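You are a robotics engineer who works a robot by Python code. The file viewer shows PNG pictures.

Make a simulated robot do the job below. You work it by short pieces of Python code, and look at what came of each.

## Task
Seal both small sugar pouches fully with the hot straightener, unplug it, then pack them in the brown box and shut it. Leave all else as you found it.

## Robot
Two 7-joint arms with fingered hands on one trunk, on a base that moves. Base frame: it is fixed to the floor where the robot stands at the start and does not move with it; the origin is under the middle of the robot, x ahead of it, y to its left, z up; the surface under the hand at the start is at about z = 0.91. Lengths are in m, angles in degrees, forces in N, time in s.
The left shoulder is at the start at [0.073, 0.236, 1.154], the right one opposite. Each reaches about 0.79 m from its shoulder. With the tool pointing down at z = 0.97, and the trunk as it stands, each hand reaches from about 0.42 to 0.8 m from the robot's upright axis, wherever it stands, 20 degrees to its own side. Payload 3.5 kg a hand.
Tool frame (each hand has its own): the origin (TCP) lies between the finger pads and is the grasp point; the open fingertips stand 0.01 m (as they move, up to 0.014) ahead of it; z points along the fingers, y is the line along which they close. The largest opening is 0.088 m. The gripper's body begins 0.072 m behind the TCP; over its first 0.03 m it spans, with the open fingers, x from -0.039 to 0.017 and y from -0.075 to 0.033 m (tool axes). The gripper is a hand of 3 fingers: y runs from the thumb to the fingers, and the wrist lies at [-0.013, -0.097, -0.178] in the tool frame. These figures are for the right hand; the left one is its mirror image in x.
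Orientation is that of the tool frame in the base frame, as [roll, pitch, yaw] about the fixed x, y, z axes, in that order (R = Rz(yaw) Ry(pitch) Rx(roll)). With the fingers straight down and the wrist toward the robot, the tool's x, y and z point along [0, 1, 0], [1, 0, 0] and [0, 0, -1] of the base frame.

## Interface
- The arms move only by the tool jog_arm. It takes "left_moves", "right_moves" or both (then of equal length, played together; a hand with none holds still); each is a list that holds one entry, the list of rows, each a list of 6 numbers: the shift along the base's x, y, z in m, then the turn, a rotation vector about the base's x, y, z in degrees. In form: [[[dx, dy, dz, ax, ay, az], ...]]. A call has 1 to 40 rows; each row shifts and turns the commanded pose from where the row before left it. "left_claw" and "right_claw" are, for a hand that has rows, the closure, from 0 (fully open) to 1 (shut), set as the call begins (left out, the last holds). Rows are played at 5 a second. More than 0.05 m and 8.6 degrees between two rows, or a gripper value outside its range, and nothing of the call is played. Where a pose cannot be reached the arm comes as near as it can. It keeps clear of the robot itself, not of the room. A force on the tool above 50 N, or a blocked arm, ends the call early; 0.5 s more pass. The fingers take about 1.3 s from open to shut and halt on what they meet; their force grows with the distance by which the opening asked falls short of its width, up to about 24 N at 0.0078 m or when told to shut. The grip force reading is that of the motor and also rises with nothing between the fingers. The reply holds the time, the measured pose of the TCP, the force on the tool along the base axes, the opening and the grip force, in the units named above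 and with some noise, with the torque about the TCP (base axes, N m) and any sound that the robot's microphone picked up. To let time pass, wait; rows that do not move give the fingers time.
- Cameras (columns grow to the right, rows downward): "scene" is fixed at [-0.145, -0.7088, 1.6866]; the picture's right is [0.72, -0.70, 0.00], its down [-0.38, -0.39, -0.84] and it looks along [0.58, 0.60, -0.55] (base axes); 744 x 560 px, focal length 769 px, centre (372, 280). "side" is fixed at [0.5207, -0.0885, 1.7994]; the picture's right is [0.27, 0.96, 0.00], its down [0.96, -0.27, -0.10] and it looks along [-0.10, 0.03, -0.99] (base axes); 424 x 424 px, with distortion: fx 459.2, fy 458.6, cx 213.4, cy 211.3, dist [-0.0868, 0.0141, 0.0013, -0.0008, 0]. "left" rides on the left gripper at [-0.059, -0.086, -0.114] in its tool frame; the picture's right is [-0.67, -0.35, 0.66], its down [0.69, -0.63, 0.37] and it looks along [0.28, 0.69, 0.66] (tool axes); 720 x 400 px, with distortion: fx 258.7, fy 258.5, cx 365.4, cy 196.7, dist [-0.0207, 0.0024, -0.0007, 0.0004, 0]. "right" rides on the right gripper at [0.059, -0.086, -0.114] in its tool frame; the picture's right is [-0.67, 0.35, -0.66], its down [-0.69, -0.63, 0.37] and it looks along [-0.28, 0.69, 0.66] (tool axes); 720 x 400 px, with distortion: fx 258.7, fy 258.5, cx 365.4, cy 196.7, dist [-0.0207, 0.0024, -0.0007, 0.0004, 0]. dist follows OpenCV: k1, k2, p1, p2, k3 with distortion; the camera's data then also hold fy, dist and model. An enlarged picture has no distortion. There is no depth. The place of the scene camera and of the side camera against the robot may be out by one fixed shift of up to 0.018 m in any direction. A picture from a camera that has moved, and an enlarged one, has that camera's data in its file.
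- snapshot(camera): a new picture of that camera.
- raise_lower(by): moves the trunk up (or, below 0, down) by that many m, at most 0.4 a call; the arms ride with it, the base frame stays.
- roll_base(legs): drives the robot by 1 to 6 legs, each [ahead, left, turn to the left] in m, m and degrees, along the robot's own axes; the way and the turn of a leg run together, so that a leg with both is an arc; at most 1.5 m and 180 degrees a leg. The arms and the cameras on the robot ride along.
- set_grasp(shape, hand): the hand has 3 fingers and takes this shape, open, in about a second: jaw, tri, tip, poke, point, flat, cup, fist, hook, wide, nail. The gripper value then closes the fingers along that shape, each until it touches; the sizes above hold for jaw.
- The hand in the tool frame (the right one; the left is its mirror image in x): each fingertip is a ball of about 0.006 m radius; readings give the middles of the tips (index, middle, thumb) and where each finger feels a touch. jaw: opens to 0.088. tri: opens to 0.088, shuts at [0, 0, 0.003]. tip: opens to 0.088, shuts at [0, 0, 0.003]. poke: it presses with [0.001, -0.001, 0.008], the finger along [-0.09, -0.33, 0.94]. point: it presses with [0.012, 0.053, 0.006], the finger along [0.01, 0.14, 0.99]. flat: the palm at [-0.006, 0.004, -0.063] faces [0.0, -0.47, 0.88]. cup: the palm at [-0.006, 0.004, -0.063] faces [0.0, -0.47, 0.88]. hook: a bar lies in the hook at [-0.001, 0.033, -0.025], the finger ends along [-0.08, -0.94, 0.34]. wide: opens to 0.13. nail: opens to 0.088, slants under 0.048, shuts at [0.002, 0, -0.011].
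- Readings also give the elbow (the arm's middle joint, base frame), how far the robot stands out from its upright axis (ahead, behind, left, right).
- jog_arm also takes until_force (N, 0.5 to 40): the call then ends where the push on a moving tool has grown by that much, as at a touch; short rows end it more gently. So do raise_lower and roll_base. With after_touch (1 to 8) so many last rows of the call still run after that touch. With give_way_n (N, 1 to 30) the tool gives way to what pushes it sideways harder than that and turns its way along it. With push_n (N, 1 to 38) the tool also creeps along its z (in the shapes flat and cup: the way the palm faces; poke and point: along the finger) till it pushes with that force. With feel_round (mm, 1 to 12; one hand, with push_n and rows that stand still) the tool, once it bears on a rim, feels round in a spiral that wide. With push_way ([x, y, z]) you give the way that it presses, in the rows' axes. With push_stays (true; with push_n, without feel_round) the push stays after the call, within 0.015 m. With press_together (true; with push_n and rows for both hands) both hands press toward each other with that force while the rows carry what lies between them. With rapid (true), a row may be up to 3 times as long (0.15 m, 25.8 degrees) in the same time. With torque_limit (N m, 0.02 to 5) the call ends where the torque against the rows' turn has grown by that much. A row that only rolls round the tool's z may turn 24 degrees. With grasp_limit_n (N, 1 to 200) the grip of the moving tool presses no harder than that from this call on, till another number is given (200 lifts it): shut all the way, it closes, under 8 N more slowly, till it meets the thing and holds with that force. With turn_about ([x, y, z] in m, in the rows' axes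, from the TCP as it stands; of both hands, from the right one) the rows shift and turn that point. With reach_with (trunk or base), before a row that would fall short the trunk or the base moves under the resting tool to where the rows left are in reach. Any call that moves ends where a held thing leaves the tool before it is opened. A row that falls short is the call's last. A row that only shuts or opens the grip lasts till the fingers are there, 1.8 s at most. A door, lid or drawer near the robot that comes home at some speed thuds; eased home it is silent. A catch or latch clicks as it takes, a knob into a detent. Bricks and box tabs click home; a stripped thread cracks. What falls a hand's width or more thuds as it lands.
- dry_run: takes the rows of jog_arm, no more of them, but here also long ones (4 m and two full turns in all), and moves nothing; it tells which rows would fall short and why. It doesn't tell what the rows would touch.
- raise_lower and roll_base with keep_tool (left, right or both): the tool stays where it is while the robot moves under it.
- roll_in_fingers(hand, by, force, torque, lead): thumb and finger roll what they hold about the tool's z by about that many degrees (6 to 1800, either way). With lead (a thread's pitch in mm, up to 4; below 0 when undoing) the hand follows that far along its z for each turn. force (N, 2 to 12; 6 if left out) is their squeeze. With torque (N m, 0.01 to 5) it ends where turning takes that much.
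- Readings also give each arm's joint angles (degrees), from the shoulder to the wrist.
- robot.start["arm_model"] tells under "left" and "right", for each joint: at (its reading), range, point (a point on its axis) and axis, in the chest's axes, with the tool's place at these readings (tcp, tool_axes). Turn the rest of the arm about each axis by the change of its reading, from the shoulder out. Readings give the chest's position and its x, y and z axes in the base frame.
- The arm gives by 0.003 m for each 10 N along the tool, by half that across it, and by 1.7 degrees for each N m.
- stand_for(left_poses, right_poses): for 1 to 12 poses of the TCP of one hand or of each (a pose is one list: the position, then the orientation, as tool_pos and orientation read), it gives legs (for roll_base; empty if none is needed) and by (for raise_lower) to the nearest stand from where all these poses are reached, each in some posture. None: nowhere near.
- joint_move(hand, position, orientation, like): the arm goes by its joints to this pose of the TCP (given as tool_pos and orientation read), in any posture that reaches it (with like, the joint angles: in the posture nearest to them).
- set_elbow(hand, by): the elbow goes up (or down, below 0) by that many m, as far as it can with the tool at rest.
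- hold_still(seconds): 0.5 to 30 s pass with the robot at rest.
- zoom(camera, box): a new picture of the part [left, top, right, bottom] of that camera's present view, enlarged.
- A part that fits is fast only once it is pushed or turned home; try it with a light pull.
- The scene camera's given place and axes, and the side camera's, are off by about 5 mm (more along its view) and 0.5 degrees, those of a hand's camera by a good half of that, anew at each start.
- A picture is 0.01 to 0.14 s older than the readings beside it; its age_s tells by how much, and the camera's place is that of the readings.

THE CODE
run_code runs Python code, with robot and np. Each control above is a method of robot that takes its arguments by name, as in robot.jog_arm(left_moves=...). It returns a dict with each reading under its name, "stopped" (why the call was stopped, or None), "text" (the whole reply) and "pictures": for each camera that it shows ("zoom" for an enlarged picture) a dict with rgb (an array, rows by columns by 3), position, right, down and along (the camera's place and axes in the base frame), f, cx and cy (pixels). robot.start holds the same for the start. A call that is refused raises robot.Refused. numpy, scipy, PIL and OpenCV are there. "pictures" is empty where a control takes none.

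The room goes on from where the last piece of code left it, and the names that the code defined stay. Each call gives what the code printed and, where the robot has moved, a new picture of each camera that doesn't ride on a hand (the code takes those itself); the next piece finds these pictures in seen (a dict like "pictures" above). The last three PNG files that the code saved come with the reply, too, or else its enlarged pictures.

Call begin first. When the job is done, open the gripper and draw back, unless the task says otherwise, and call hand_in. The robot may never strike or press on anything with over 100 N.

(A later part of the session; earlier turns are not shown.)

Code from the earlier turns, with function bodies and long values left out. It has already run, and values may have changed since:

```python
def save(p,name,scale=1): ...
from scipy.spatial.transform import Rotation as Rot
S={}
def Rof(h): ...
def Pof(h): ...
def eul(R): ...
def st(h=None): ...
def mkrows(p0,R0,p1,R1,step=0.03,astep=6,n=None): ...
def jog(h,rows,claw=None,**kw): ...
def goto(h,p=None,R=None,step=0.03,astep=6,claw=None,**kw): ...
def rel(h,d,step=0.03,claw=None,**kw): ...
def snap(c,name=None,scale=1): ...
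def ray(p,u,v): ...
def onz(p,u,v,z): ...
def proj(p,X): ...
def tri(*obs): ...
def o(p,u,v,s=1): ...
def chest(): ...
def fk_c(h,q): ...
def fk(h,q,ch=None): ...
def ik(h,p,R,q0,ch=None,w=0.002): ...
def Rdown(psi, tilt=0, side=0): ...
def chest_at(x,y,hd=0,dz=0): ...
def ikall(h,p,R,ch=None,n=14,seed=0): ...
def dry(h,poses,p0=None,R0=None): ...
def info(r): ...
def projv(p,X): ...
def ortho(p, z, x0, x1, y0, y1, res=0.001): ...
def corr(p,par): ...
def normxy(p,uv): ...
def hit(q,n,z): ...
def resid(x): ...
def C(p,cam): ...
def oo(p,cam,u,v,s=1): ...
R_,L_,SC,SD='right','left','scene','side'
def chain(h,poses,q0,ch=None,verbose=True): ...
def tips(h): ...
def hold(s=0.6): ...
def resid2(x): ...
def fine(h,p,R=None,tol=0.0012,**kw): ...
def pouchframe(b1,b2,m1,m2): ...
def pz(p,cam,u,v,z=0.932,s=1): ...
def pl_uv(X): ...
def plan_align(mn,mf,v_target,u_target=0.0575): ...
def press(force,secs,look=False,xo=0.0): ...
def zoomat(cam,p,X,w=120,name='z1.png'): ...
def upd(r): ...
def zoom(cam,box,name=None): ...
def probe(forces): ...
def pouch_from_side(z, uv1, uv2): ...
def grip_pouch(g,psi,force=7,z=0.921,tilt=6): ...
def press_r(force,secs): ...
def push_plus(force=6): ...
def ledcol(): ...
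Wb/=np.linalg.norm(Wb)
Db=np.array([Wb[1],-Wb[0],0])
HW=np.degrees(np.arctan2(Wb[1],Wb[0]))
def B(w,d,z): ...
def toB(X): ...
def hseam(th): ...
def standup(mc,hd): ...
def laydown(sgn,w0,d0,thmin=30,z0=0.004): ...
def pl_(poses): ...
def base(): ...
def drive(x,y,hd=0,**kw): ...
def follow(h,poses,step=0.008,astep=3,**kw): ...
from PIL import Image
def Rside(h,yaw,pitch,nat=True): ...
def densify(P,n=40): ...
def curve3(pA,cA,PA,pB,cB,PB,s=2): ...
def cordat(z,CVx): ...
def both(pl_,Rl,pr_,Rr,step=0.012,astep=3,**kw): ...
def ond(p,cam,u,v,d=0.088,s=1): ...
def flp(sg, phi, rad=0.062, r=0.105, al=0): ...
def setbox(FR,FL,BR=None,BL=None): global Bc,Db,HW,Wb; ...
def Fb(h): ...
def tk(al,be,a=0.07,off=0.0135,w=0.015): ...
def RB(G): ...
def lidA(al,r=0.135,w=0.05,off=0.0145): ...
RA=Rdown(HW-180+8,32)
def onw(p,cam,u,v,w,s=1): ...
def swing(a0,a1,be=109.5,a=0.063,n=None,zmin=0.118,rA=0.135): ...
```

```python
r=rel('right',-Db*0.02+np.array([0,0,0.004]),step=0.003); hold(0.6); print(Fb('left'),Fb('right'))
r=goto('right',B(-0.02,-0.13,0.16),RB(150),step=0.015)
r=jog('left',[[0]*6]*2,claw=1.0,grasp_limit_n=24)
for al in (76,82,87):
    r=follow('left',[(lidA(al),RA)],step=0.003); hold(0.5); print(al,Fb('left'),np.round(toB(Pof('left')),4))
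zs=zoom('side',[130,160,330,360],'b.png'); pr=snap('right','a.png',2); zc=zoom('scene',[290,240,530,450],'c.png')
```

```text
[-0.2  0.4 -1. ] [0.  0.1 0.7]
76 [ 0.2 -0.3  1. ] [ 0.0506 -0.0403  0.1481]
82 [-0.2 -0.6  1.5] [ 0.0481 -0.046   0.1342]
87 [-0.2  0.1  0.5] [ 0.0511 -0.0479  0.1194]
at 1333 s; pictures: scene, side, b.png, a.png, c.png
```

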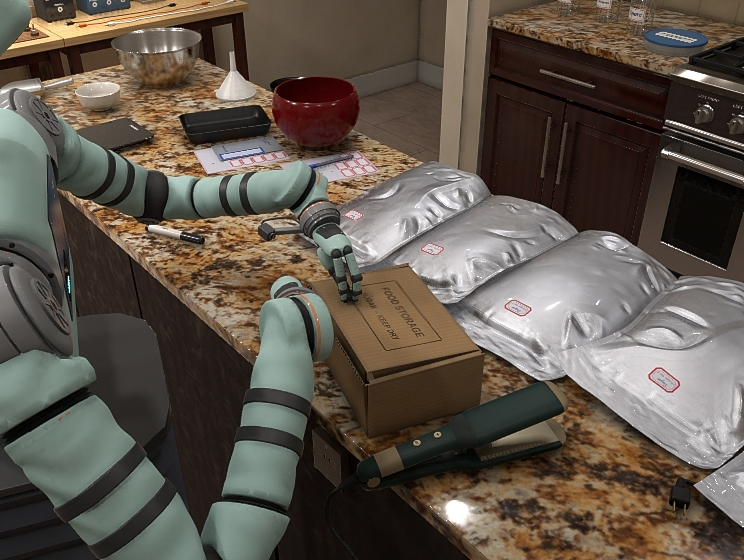

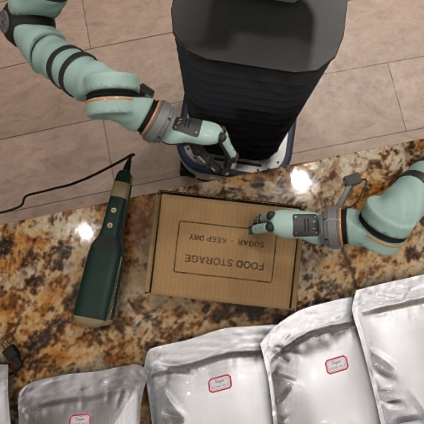

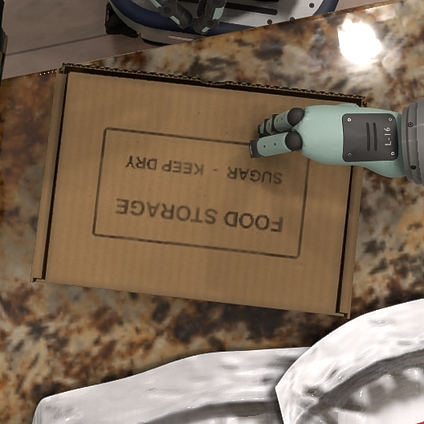

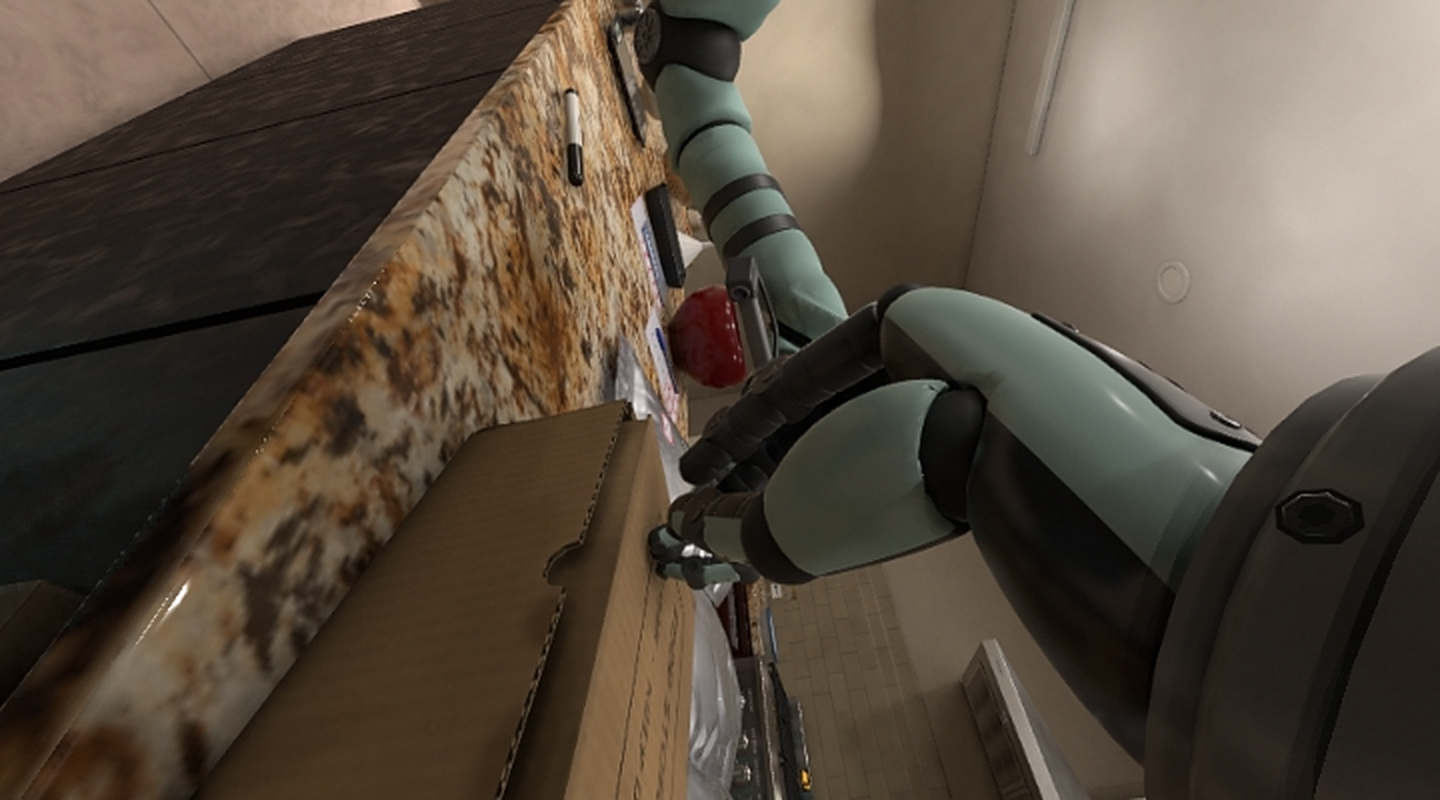

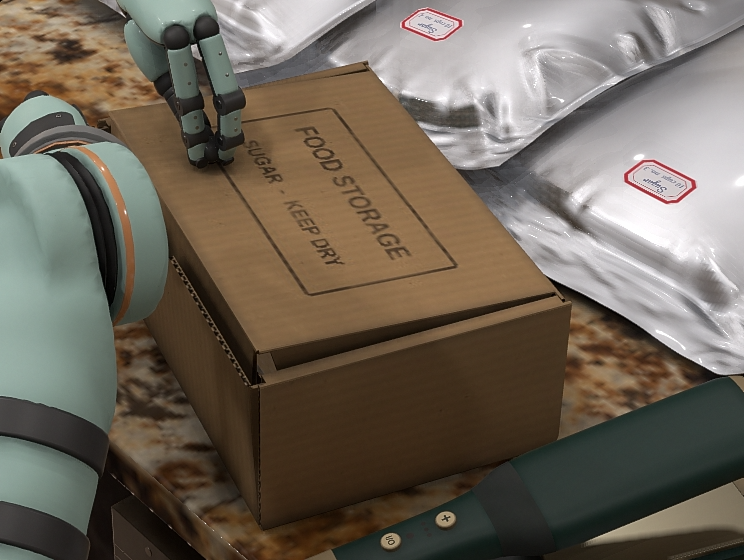

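```python
r=rel('left',[0,0,-0.018],step=0.0015,until_force=6); print([l for l in r['text'].split('\n') if 'heard' in l]); hold(1.0); print(Fb('left'),np.round(toB(Pof('left')),4))
zc=zoom('scene',[290,240,530,450],'a.png')
r=rel('left',[0,0,0.02],step=0.002); r=rel('left',Wb*0.05+np.array([0,0,0.05]),step=0.015); hold(3)
pr=snap('right','b.png',2); zc=zoom('scene',[290,240,530,450],'c.png')
```

```text
[]
[-0.5  0.7  4.1] [ 0.0501 -0.0478  0.103 ]
at 1350 s; pictures: scene, side, a.png, b.png, c.png
```

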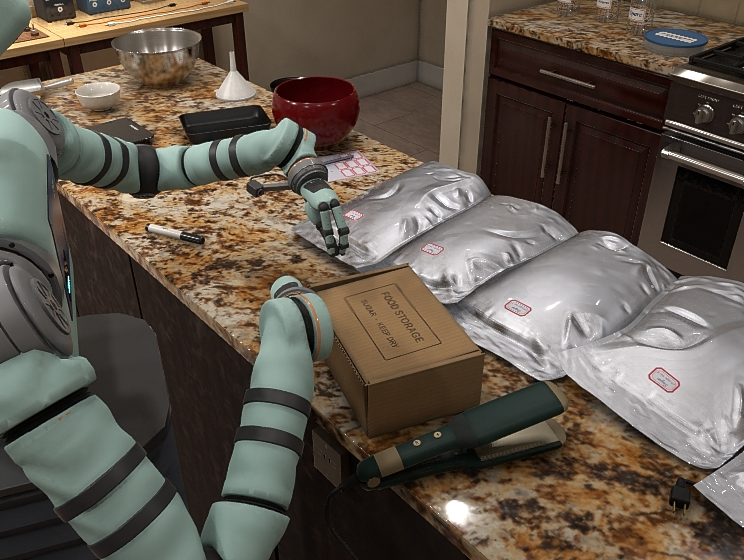

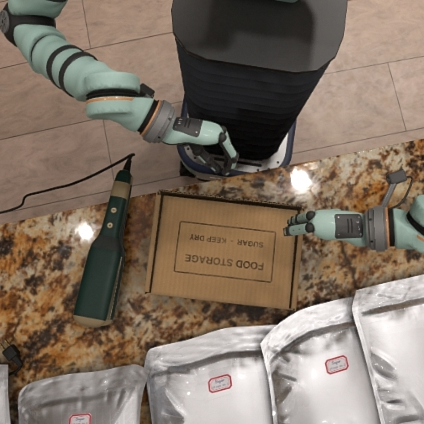

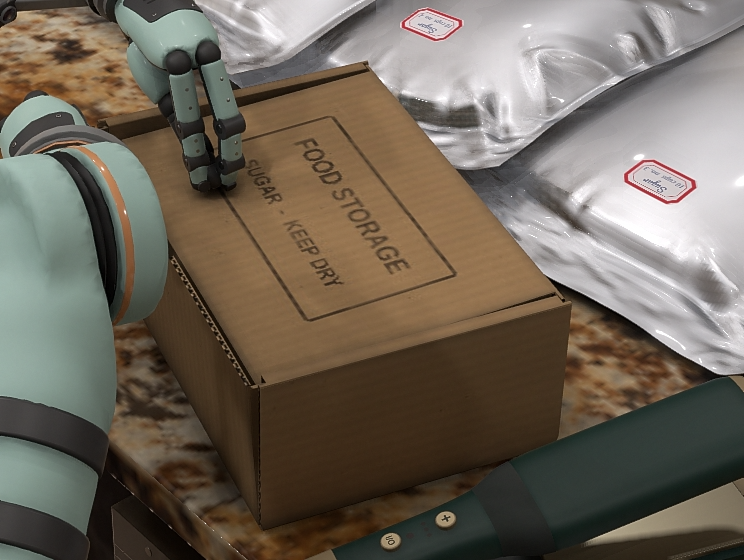

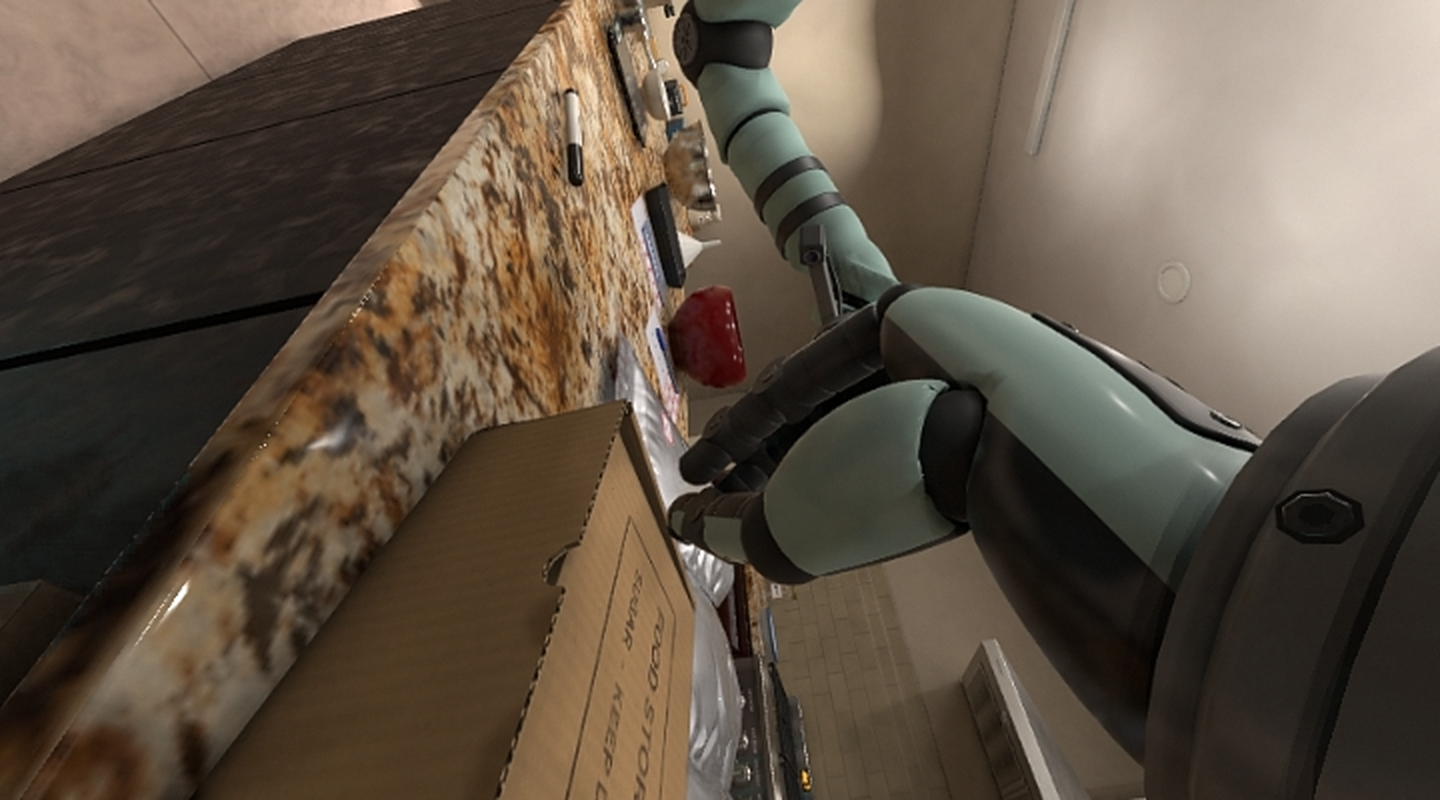

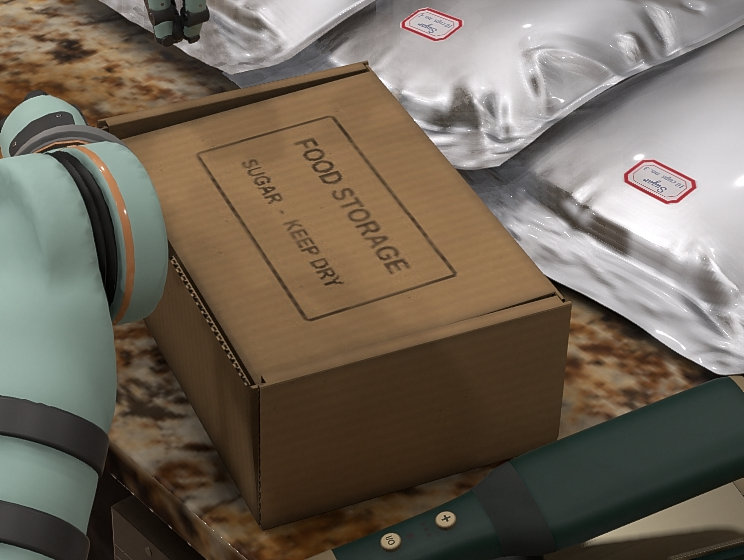

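```python
r=goto('left',B(0.25,-0.05,0.25),Rdown(HW-140,10),step=0.03,claw=0.5)
r=goto('right',B(-0.12,-0.10,0.24),Rdown(HW-15,5),step=0.025)
b=base(); drive(b[0]-0.12*np.cos(np.radians(b[2])),b[1]-0.12*np.sin(np.radians(b[2])),b[2]); st()
zs=zoom('side',[30,140,230,340],'a.png'); zc=zoom('scene',[330,360,590,555],'b.png'); pr=snap('right','c.png',2)
p0=robot.start['pictures']['side']
for nm,pp,pts in [('start',p0,[(93,180),(114,331)]),('now',snap('side'),[(124,172),(93,324)])]:
    print(nm,[np.round(pz(pp,SD,u,v,z_),3) for (u,v),z_ in zip(pts,(0.94,0.985))])
```

```text
base [-0.0529, 0.1857, -24.4]
left pos [0.4441, 0.2335, 1.1585] ori [169.5, -0.1, 18.2] F [0.3, -0.5, -0.6] T [-0.01, 0.0, 0.0] gap 0.0431 gf 0.0 j [35.5, 81.0, -20.5, 119.6, 111.9, -64.7, 13.4] elb [0.2859, 0.6086, 1.2543]
right pos [0.2597, -0.09, 1.1515] ori [175.1, 0.0, 143.0] F [-0.4, 0.3, -0.3] T [-0.02, 0.02, -0.01] gap 0.0022 gf 0.1 j [53.2, 59.2, -32.1, 117.4, 121.2, -85.4, 9.0] elb [-0.0297, -0.3244, 1.2141]
t 1357.6 stopped None
start [array([ 0.312, -0.268,  0.94 ]), array([ 0.592, -0.289,  0.985])]
now [array([ 0.313, -0.207,  0.94 ]), array([ 0.57 , -0.322,  0.985])]
at 1358 s; pictures: scene, side, a.png, b.png, c.png
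```

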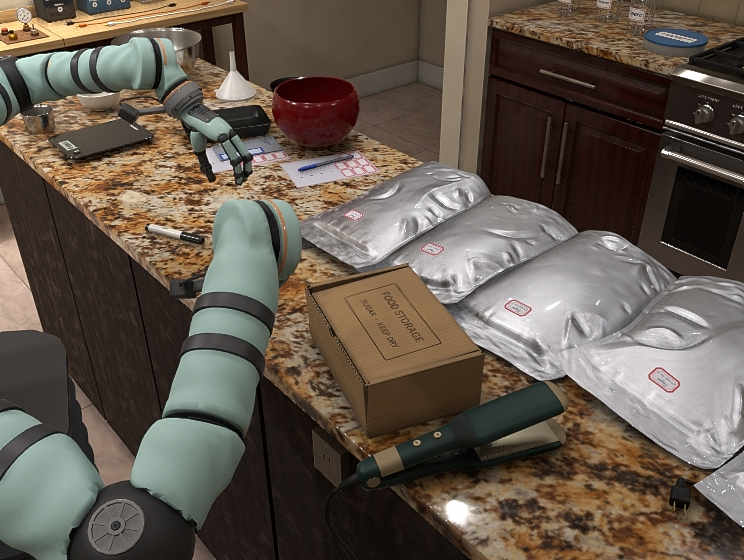

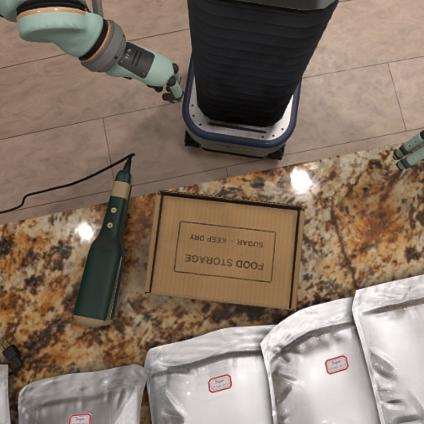

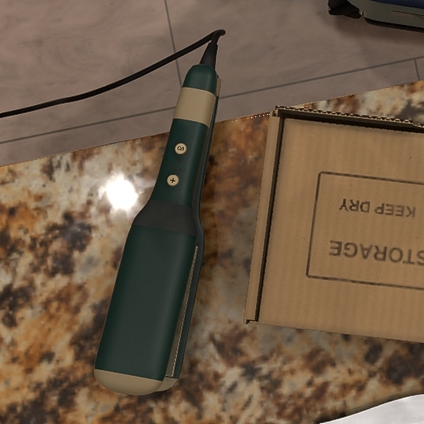

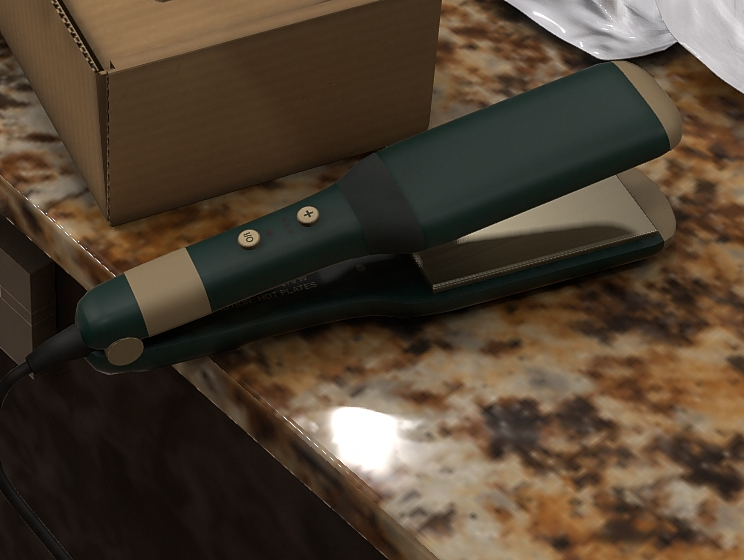

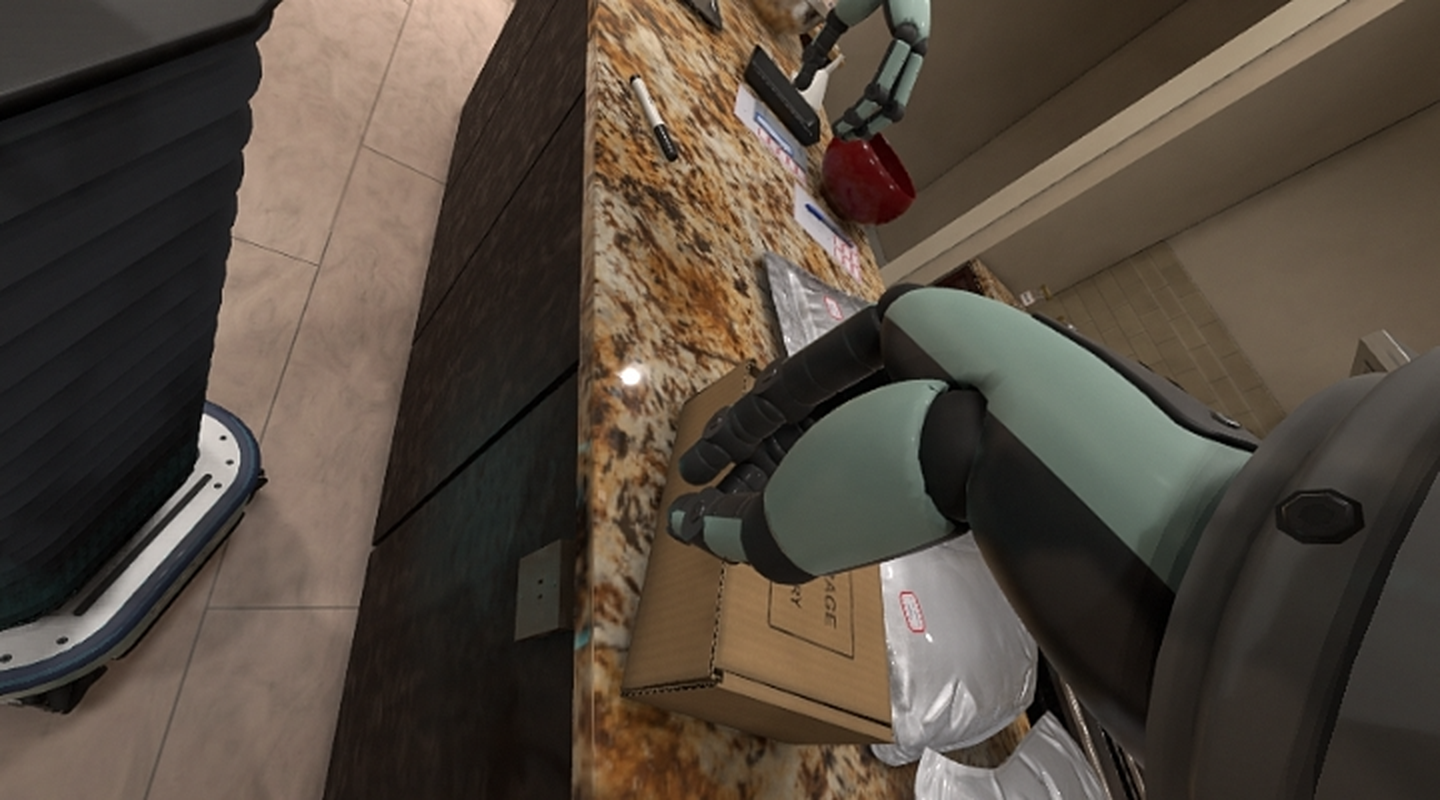

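```python
X,e=tri(oo(zs,SD,197,104),oo(zc,SC,160,275)); print('band top',np.round(X,4),e)
Xp=pz(zc,SC,124,351,0.928); print('pivot right face',np.round(Xp,4))
hd=np.radians(-23); nrm=np.array([-np.sin(hd),np.cos(hd),0]); ax=np.array([np.cos(hd),np.sin(hd),0])
G0=Xp+nrm*0.018+ax*0.003; G0[2]=0.931; print(G0)
RG=Rdown(67)
dry('right',[(G0+[0,0,0.12],RG),(G0,RG),(G0+[0,-0.057,0],Rdown(85))])
r=goto('right',G0+[-0.01,-0.01,0.13],RG,claw=0.35); r=goto('right',G0+[0,0,0.05],RG,step=0.015); hold(0.5); st('right')
pr=snap('right','c.png',2); z=zoom('scene',[330,400,470,505],'b.png')
```

```text
band top [ 0.3455 -0.2188  0.9526] [0.0007, 0.0007]
pivot right face [ 0.3187 -0.2241  0.928 ]
[ 0.3285 -0.2087  0.931 ]
6 every row is in reach
right fingertips at the last pose, as now bent (base frame): [[0.325, -0.261, 0.927], [0.34, -0.262, 0.928], [0.329, -0.276, 0.929]]
right pos [0.3288, -0.2088, 0.9799] ori [179.9, -0.2, 156.9] F [0.2, 0.6, -0.1] T [0.03, -0.01, -0.02] gap 0.0576 gf 0.1 j [48.8, 43.2, -35.7, 72.5, 122.5, -96.6, -38.1] elb [0.0137, -0.2823, 1.1461]
t 1361.7 stopped None
at 1362 s; pictures: scene, side, c.png, b.png
```

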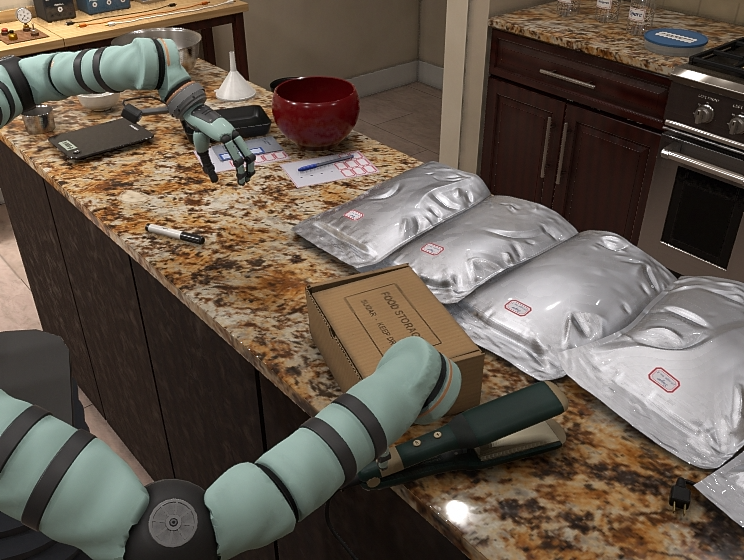

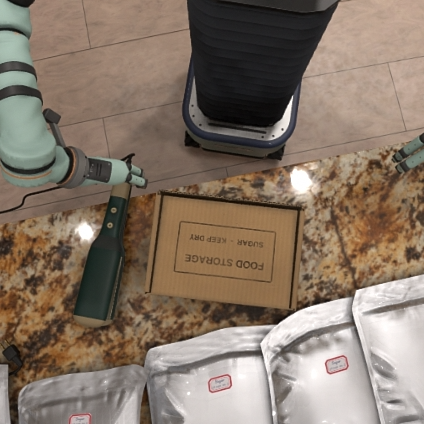

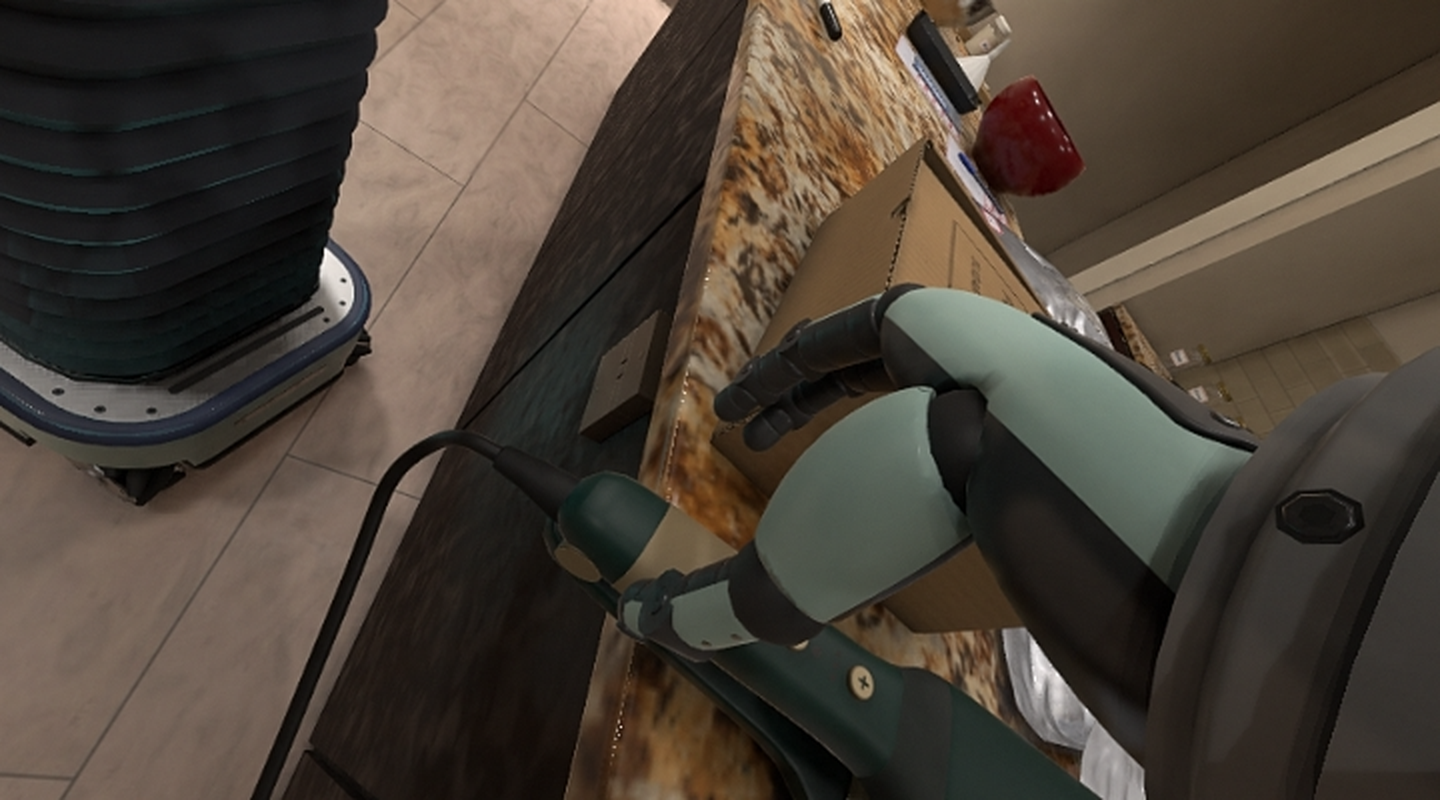

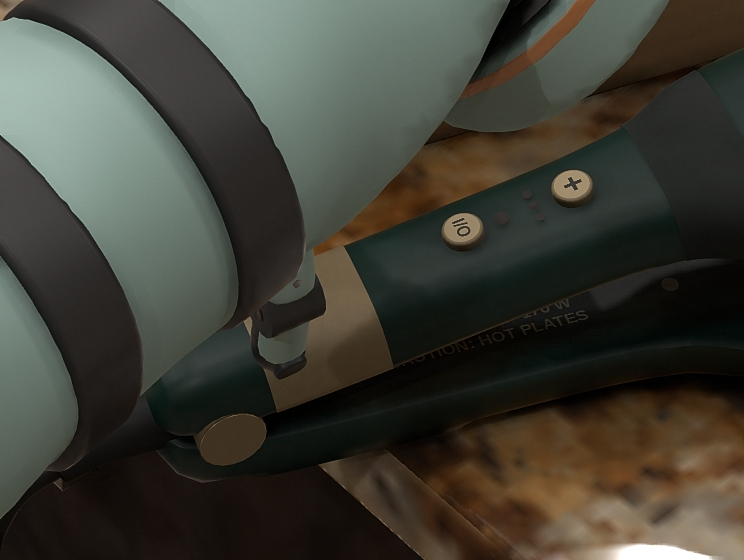

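```python
Xp,e=tri(oo(z,SC,233,438),oo(pr,R_,577,562,2)); print(np.round(Xp,4),e)
G0=Xp+nrm*0.018+ax*0.002; G0[2]=Xp[2]+0.003
r=goto('right',G0,RG,step=0.005,until_force=2.5); hold(0.5); st('right')
if not r['stopped']:
    r=jog('right',[[0]*6]*3,claw=0.5)
    r=goto('right',G0+np.array([0.004,-0.035,0]),Rdown(77),step=0.003); hold(0.6); st('right')
pr=snap('right','c.png',2); zs=zoom('side',[30,140,230,340],'a.png')
```

```text
[ 0.3178 -0.2252  0.9295] [0.0004, 0.0004]
right pos [0.3266, -0.2104, 0.9331] ori [179.9, -0.2, 156.9] F [-0.3, 0.0, -0.7] T [0.01, 0.01, 0.02] gap 0.0576 gf 0.3 j [45.7, 39.8, -35.5, 67.8, 118.5, -93.4, -44.7] elb [0.012, -0.2714, 1.1274]
t 1364.7 stopped None
right pos [0.3319, -0.244, 0.9333] ori [-180.0, 0.1, 167.1] F [0.4, 0.9, -1.5] T [0.02, -0.07, -0.01] gap 0.0437 gf 0.1 j [51.9, 36.8, -35.3, 51.9, 125.1, -104.8, -57.5] elb [0.0471, -0.2598, 1.1433]
t 1369.4 stopped None
at 1369 s; pictures: scene, side, c.png, a.png
```

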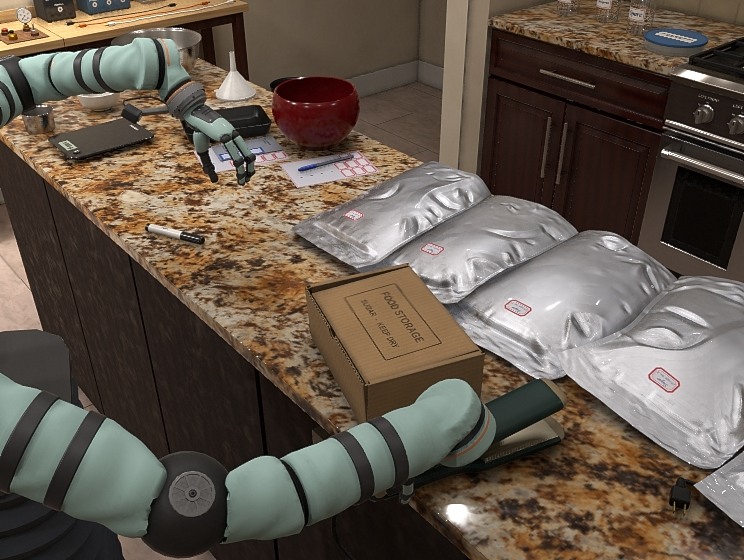

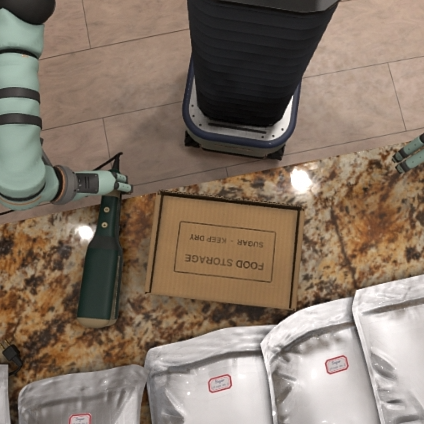

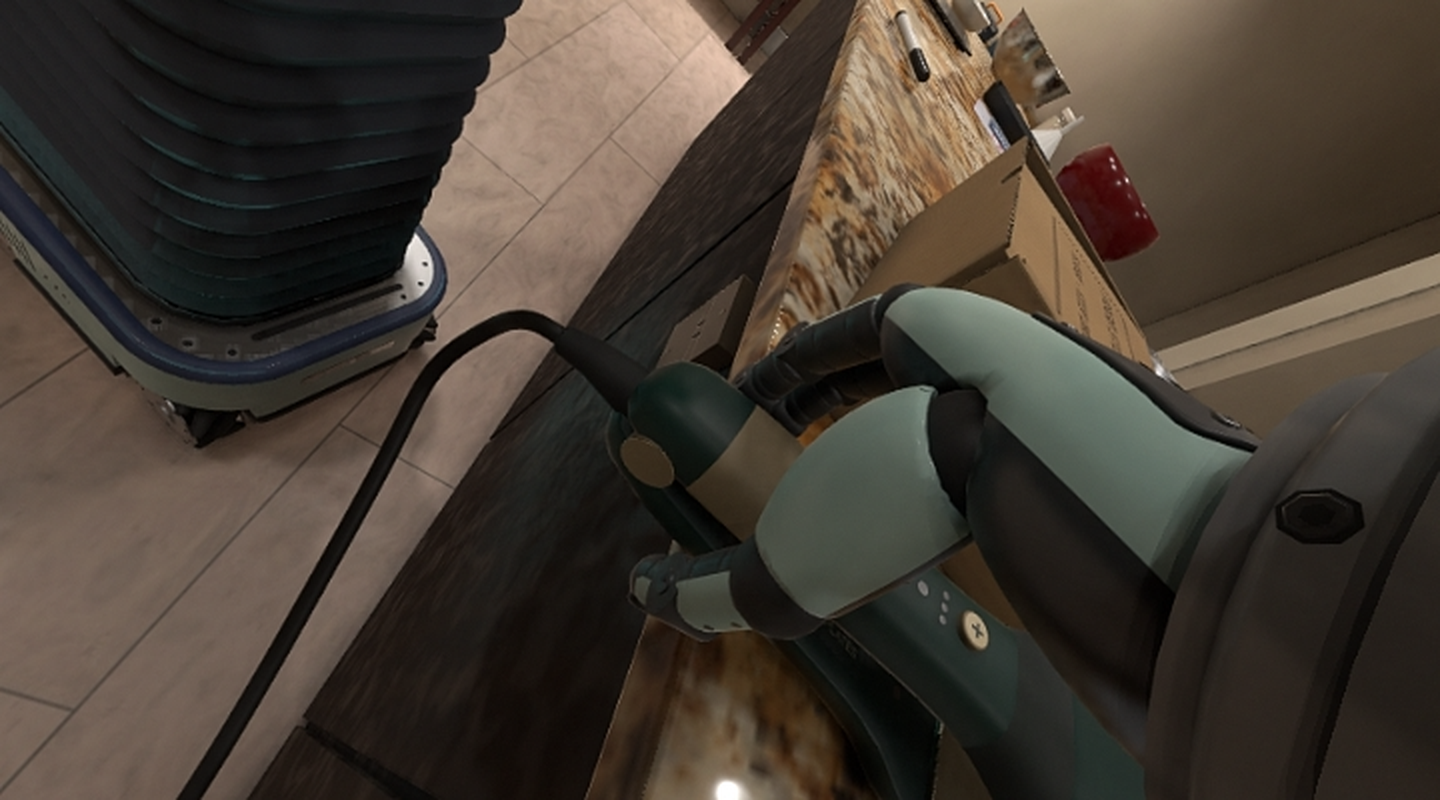

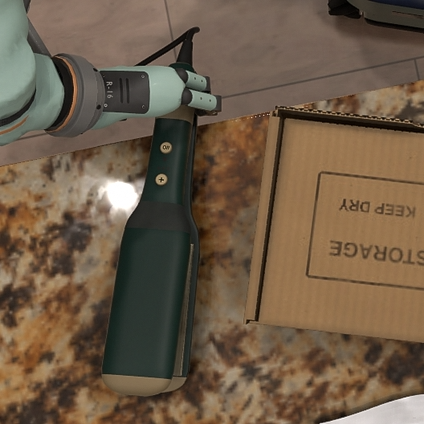

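```python
r=goto('right',G0+np.array([0.004,-0.066,0]),Rdown(80),step=0.003); hold(0.6); st('right')
r=rel('right',[0,0.006,0],step=0.003,claw=0.3); r=rel('right',[0,0,0.08],step=0.012); 
r=goto('right',np.array([0.20,-0.25,1.16]),Rdown(10),step=0.025,claw=0.0); hold(3)
pr=snap('right','c.png',2); zs=zoom('side',[30,140,230,340],'a.png'); zc=zoom('scene',[290,220,744,560],'b.png')
```

```text
right pos [0.3307, -0.2756, 0.9332] ori [179.9, 0.3, 169.7] F [-0.5, 1.3, 1.8] T [0.05, 0.0, 0.04] gap 0.0436 gf 0.0 j [56.3, 35.1, -34.4, 38.9, 127.0, -110.5, -65.5] elb [0.063, -0.2539, 1.1599]
t 1372.5 stopped None
at 1382 s; pictures: scene, side, c.png, a.png, b.png
```

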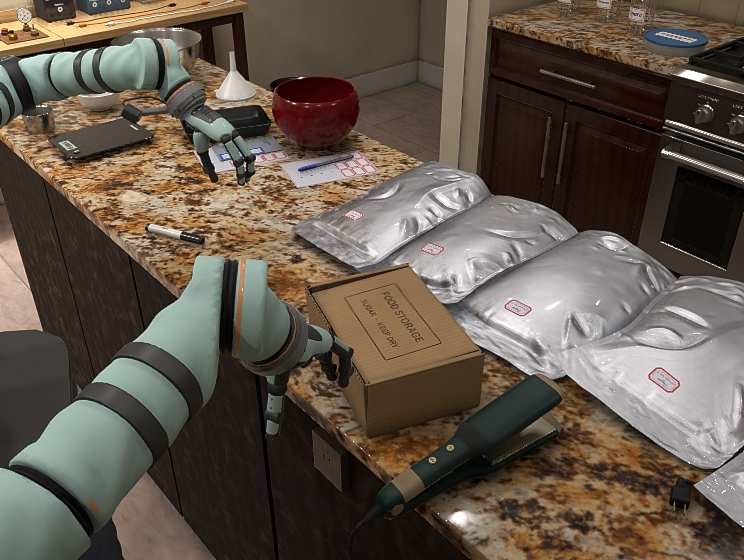

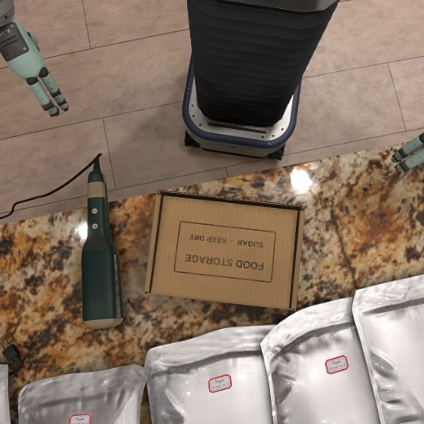

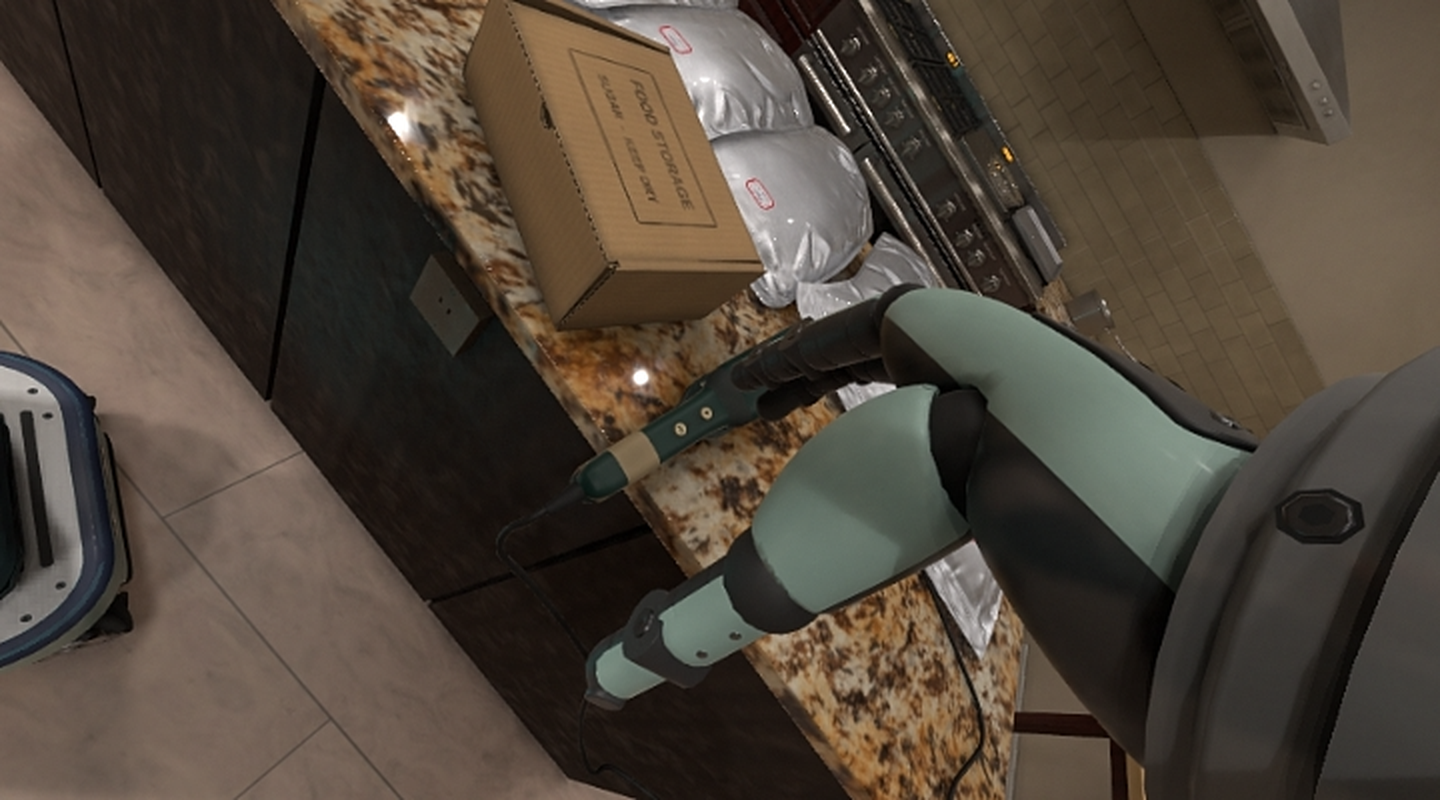

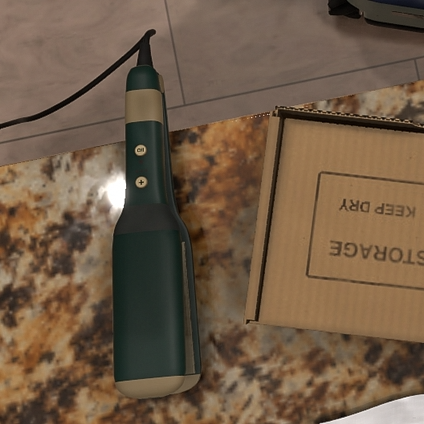

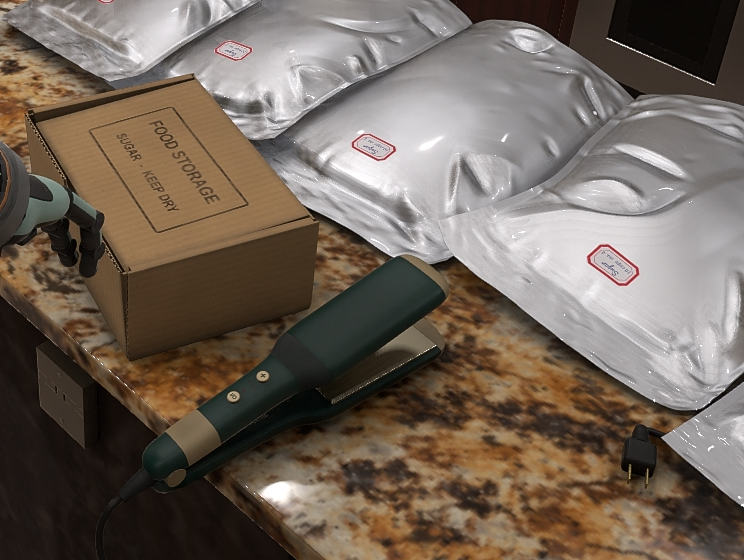

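```python
r=jog('left',[[0]*6]*3,claw=0.0)
b=base(); drive(b[0]-0.25*np.cos(np.radians(b[2])),b[1]-0.25*np.sin(np.radians(b[2])),b[2])
pa=snap('scene'); hold(25); pb=snap('scene'); st()
A=np.asarray(pa['rgb']).astype(float); Bb=np.asarray(pb['rgb']).astype(float); S0=np.asarray(robot.start['pictures']['scene']['rgb']).astype(float)
D=np.abs(A-Bb).mean(2); D0=np.abs(S0-Bb).mean(2)
Image.fromarray(np.hstack([np.clip(D*5,0,255),np.clip(D0*3,0,255)]).astype(np.uint8)).save('a.png')
zc=zoom('scene',[290,240,530,450],'b.png'); pr=snap('right','c.png',2)
```

```text
base [-0.2825, 0.2924, -24.3]
left pos [0.2168, 0.3374, 1.1577] ori [169.6, -0.1, 18.2] F [-0.2, 1.2, -0.5] T [-0.01, -0.02, -0.01] gap 0.0806 gf 0.1 j [35.4, 81.1, -20.4, 119.7, 112.0, -64.6, 13.4] elb [0.0595, 0.7098, 1.2555]
right pos [-0.0288, -0.1476, 1.1596] ori [-179.8, 0.0, 100.4] F [0.2, -0.4, 0.0] T [-0.01, -0.04, 0.01] gap 0.0859 gf 0.1 j [34.2, 89.9, -19.1, 122.4, 113.0, -72.9, 29.5] elb [-0.4016, -0.2396, 1.2938]
t 1415.9 stopped None
at 1418 s; pictures: scene, side, a.png, b.png, c.png
```

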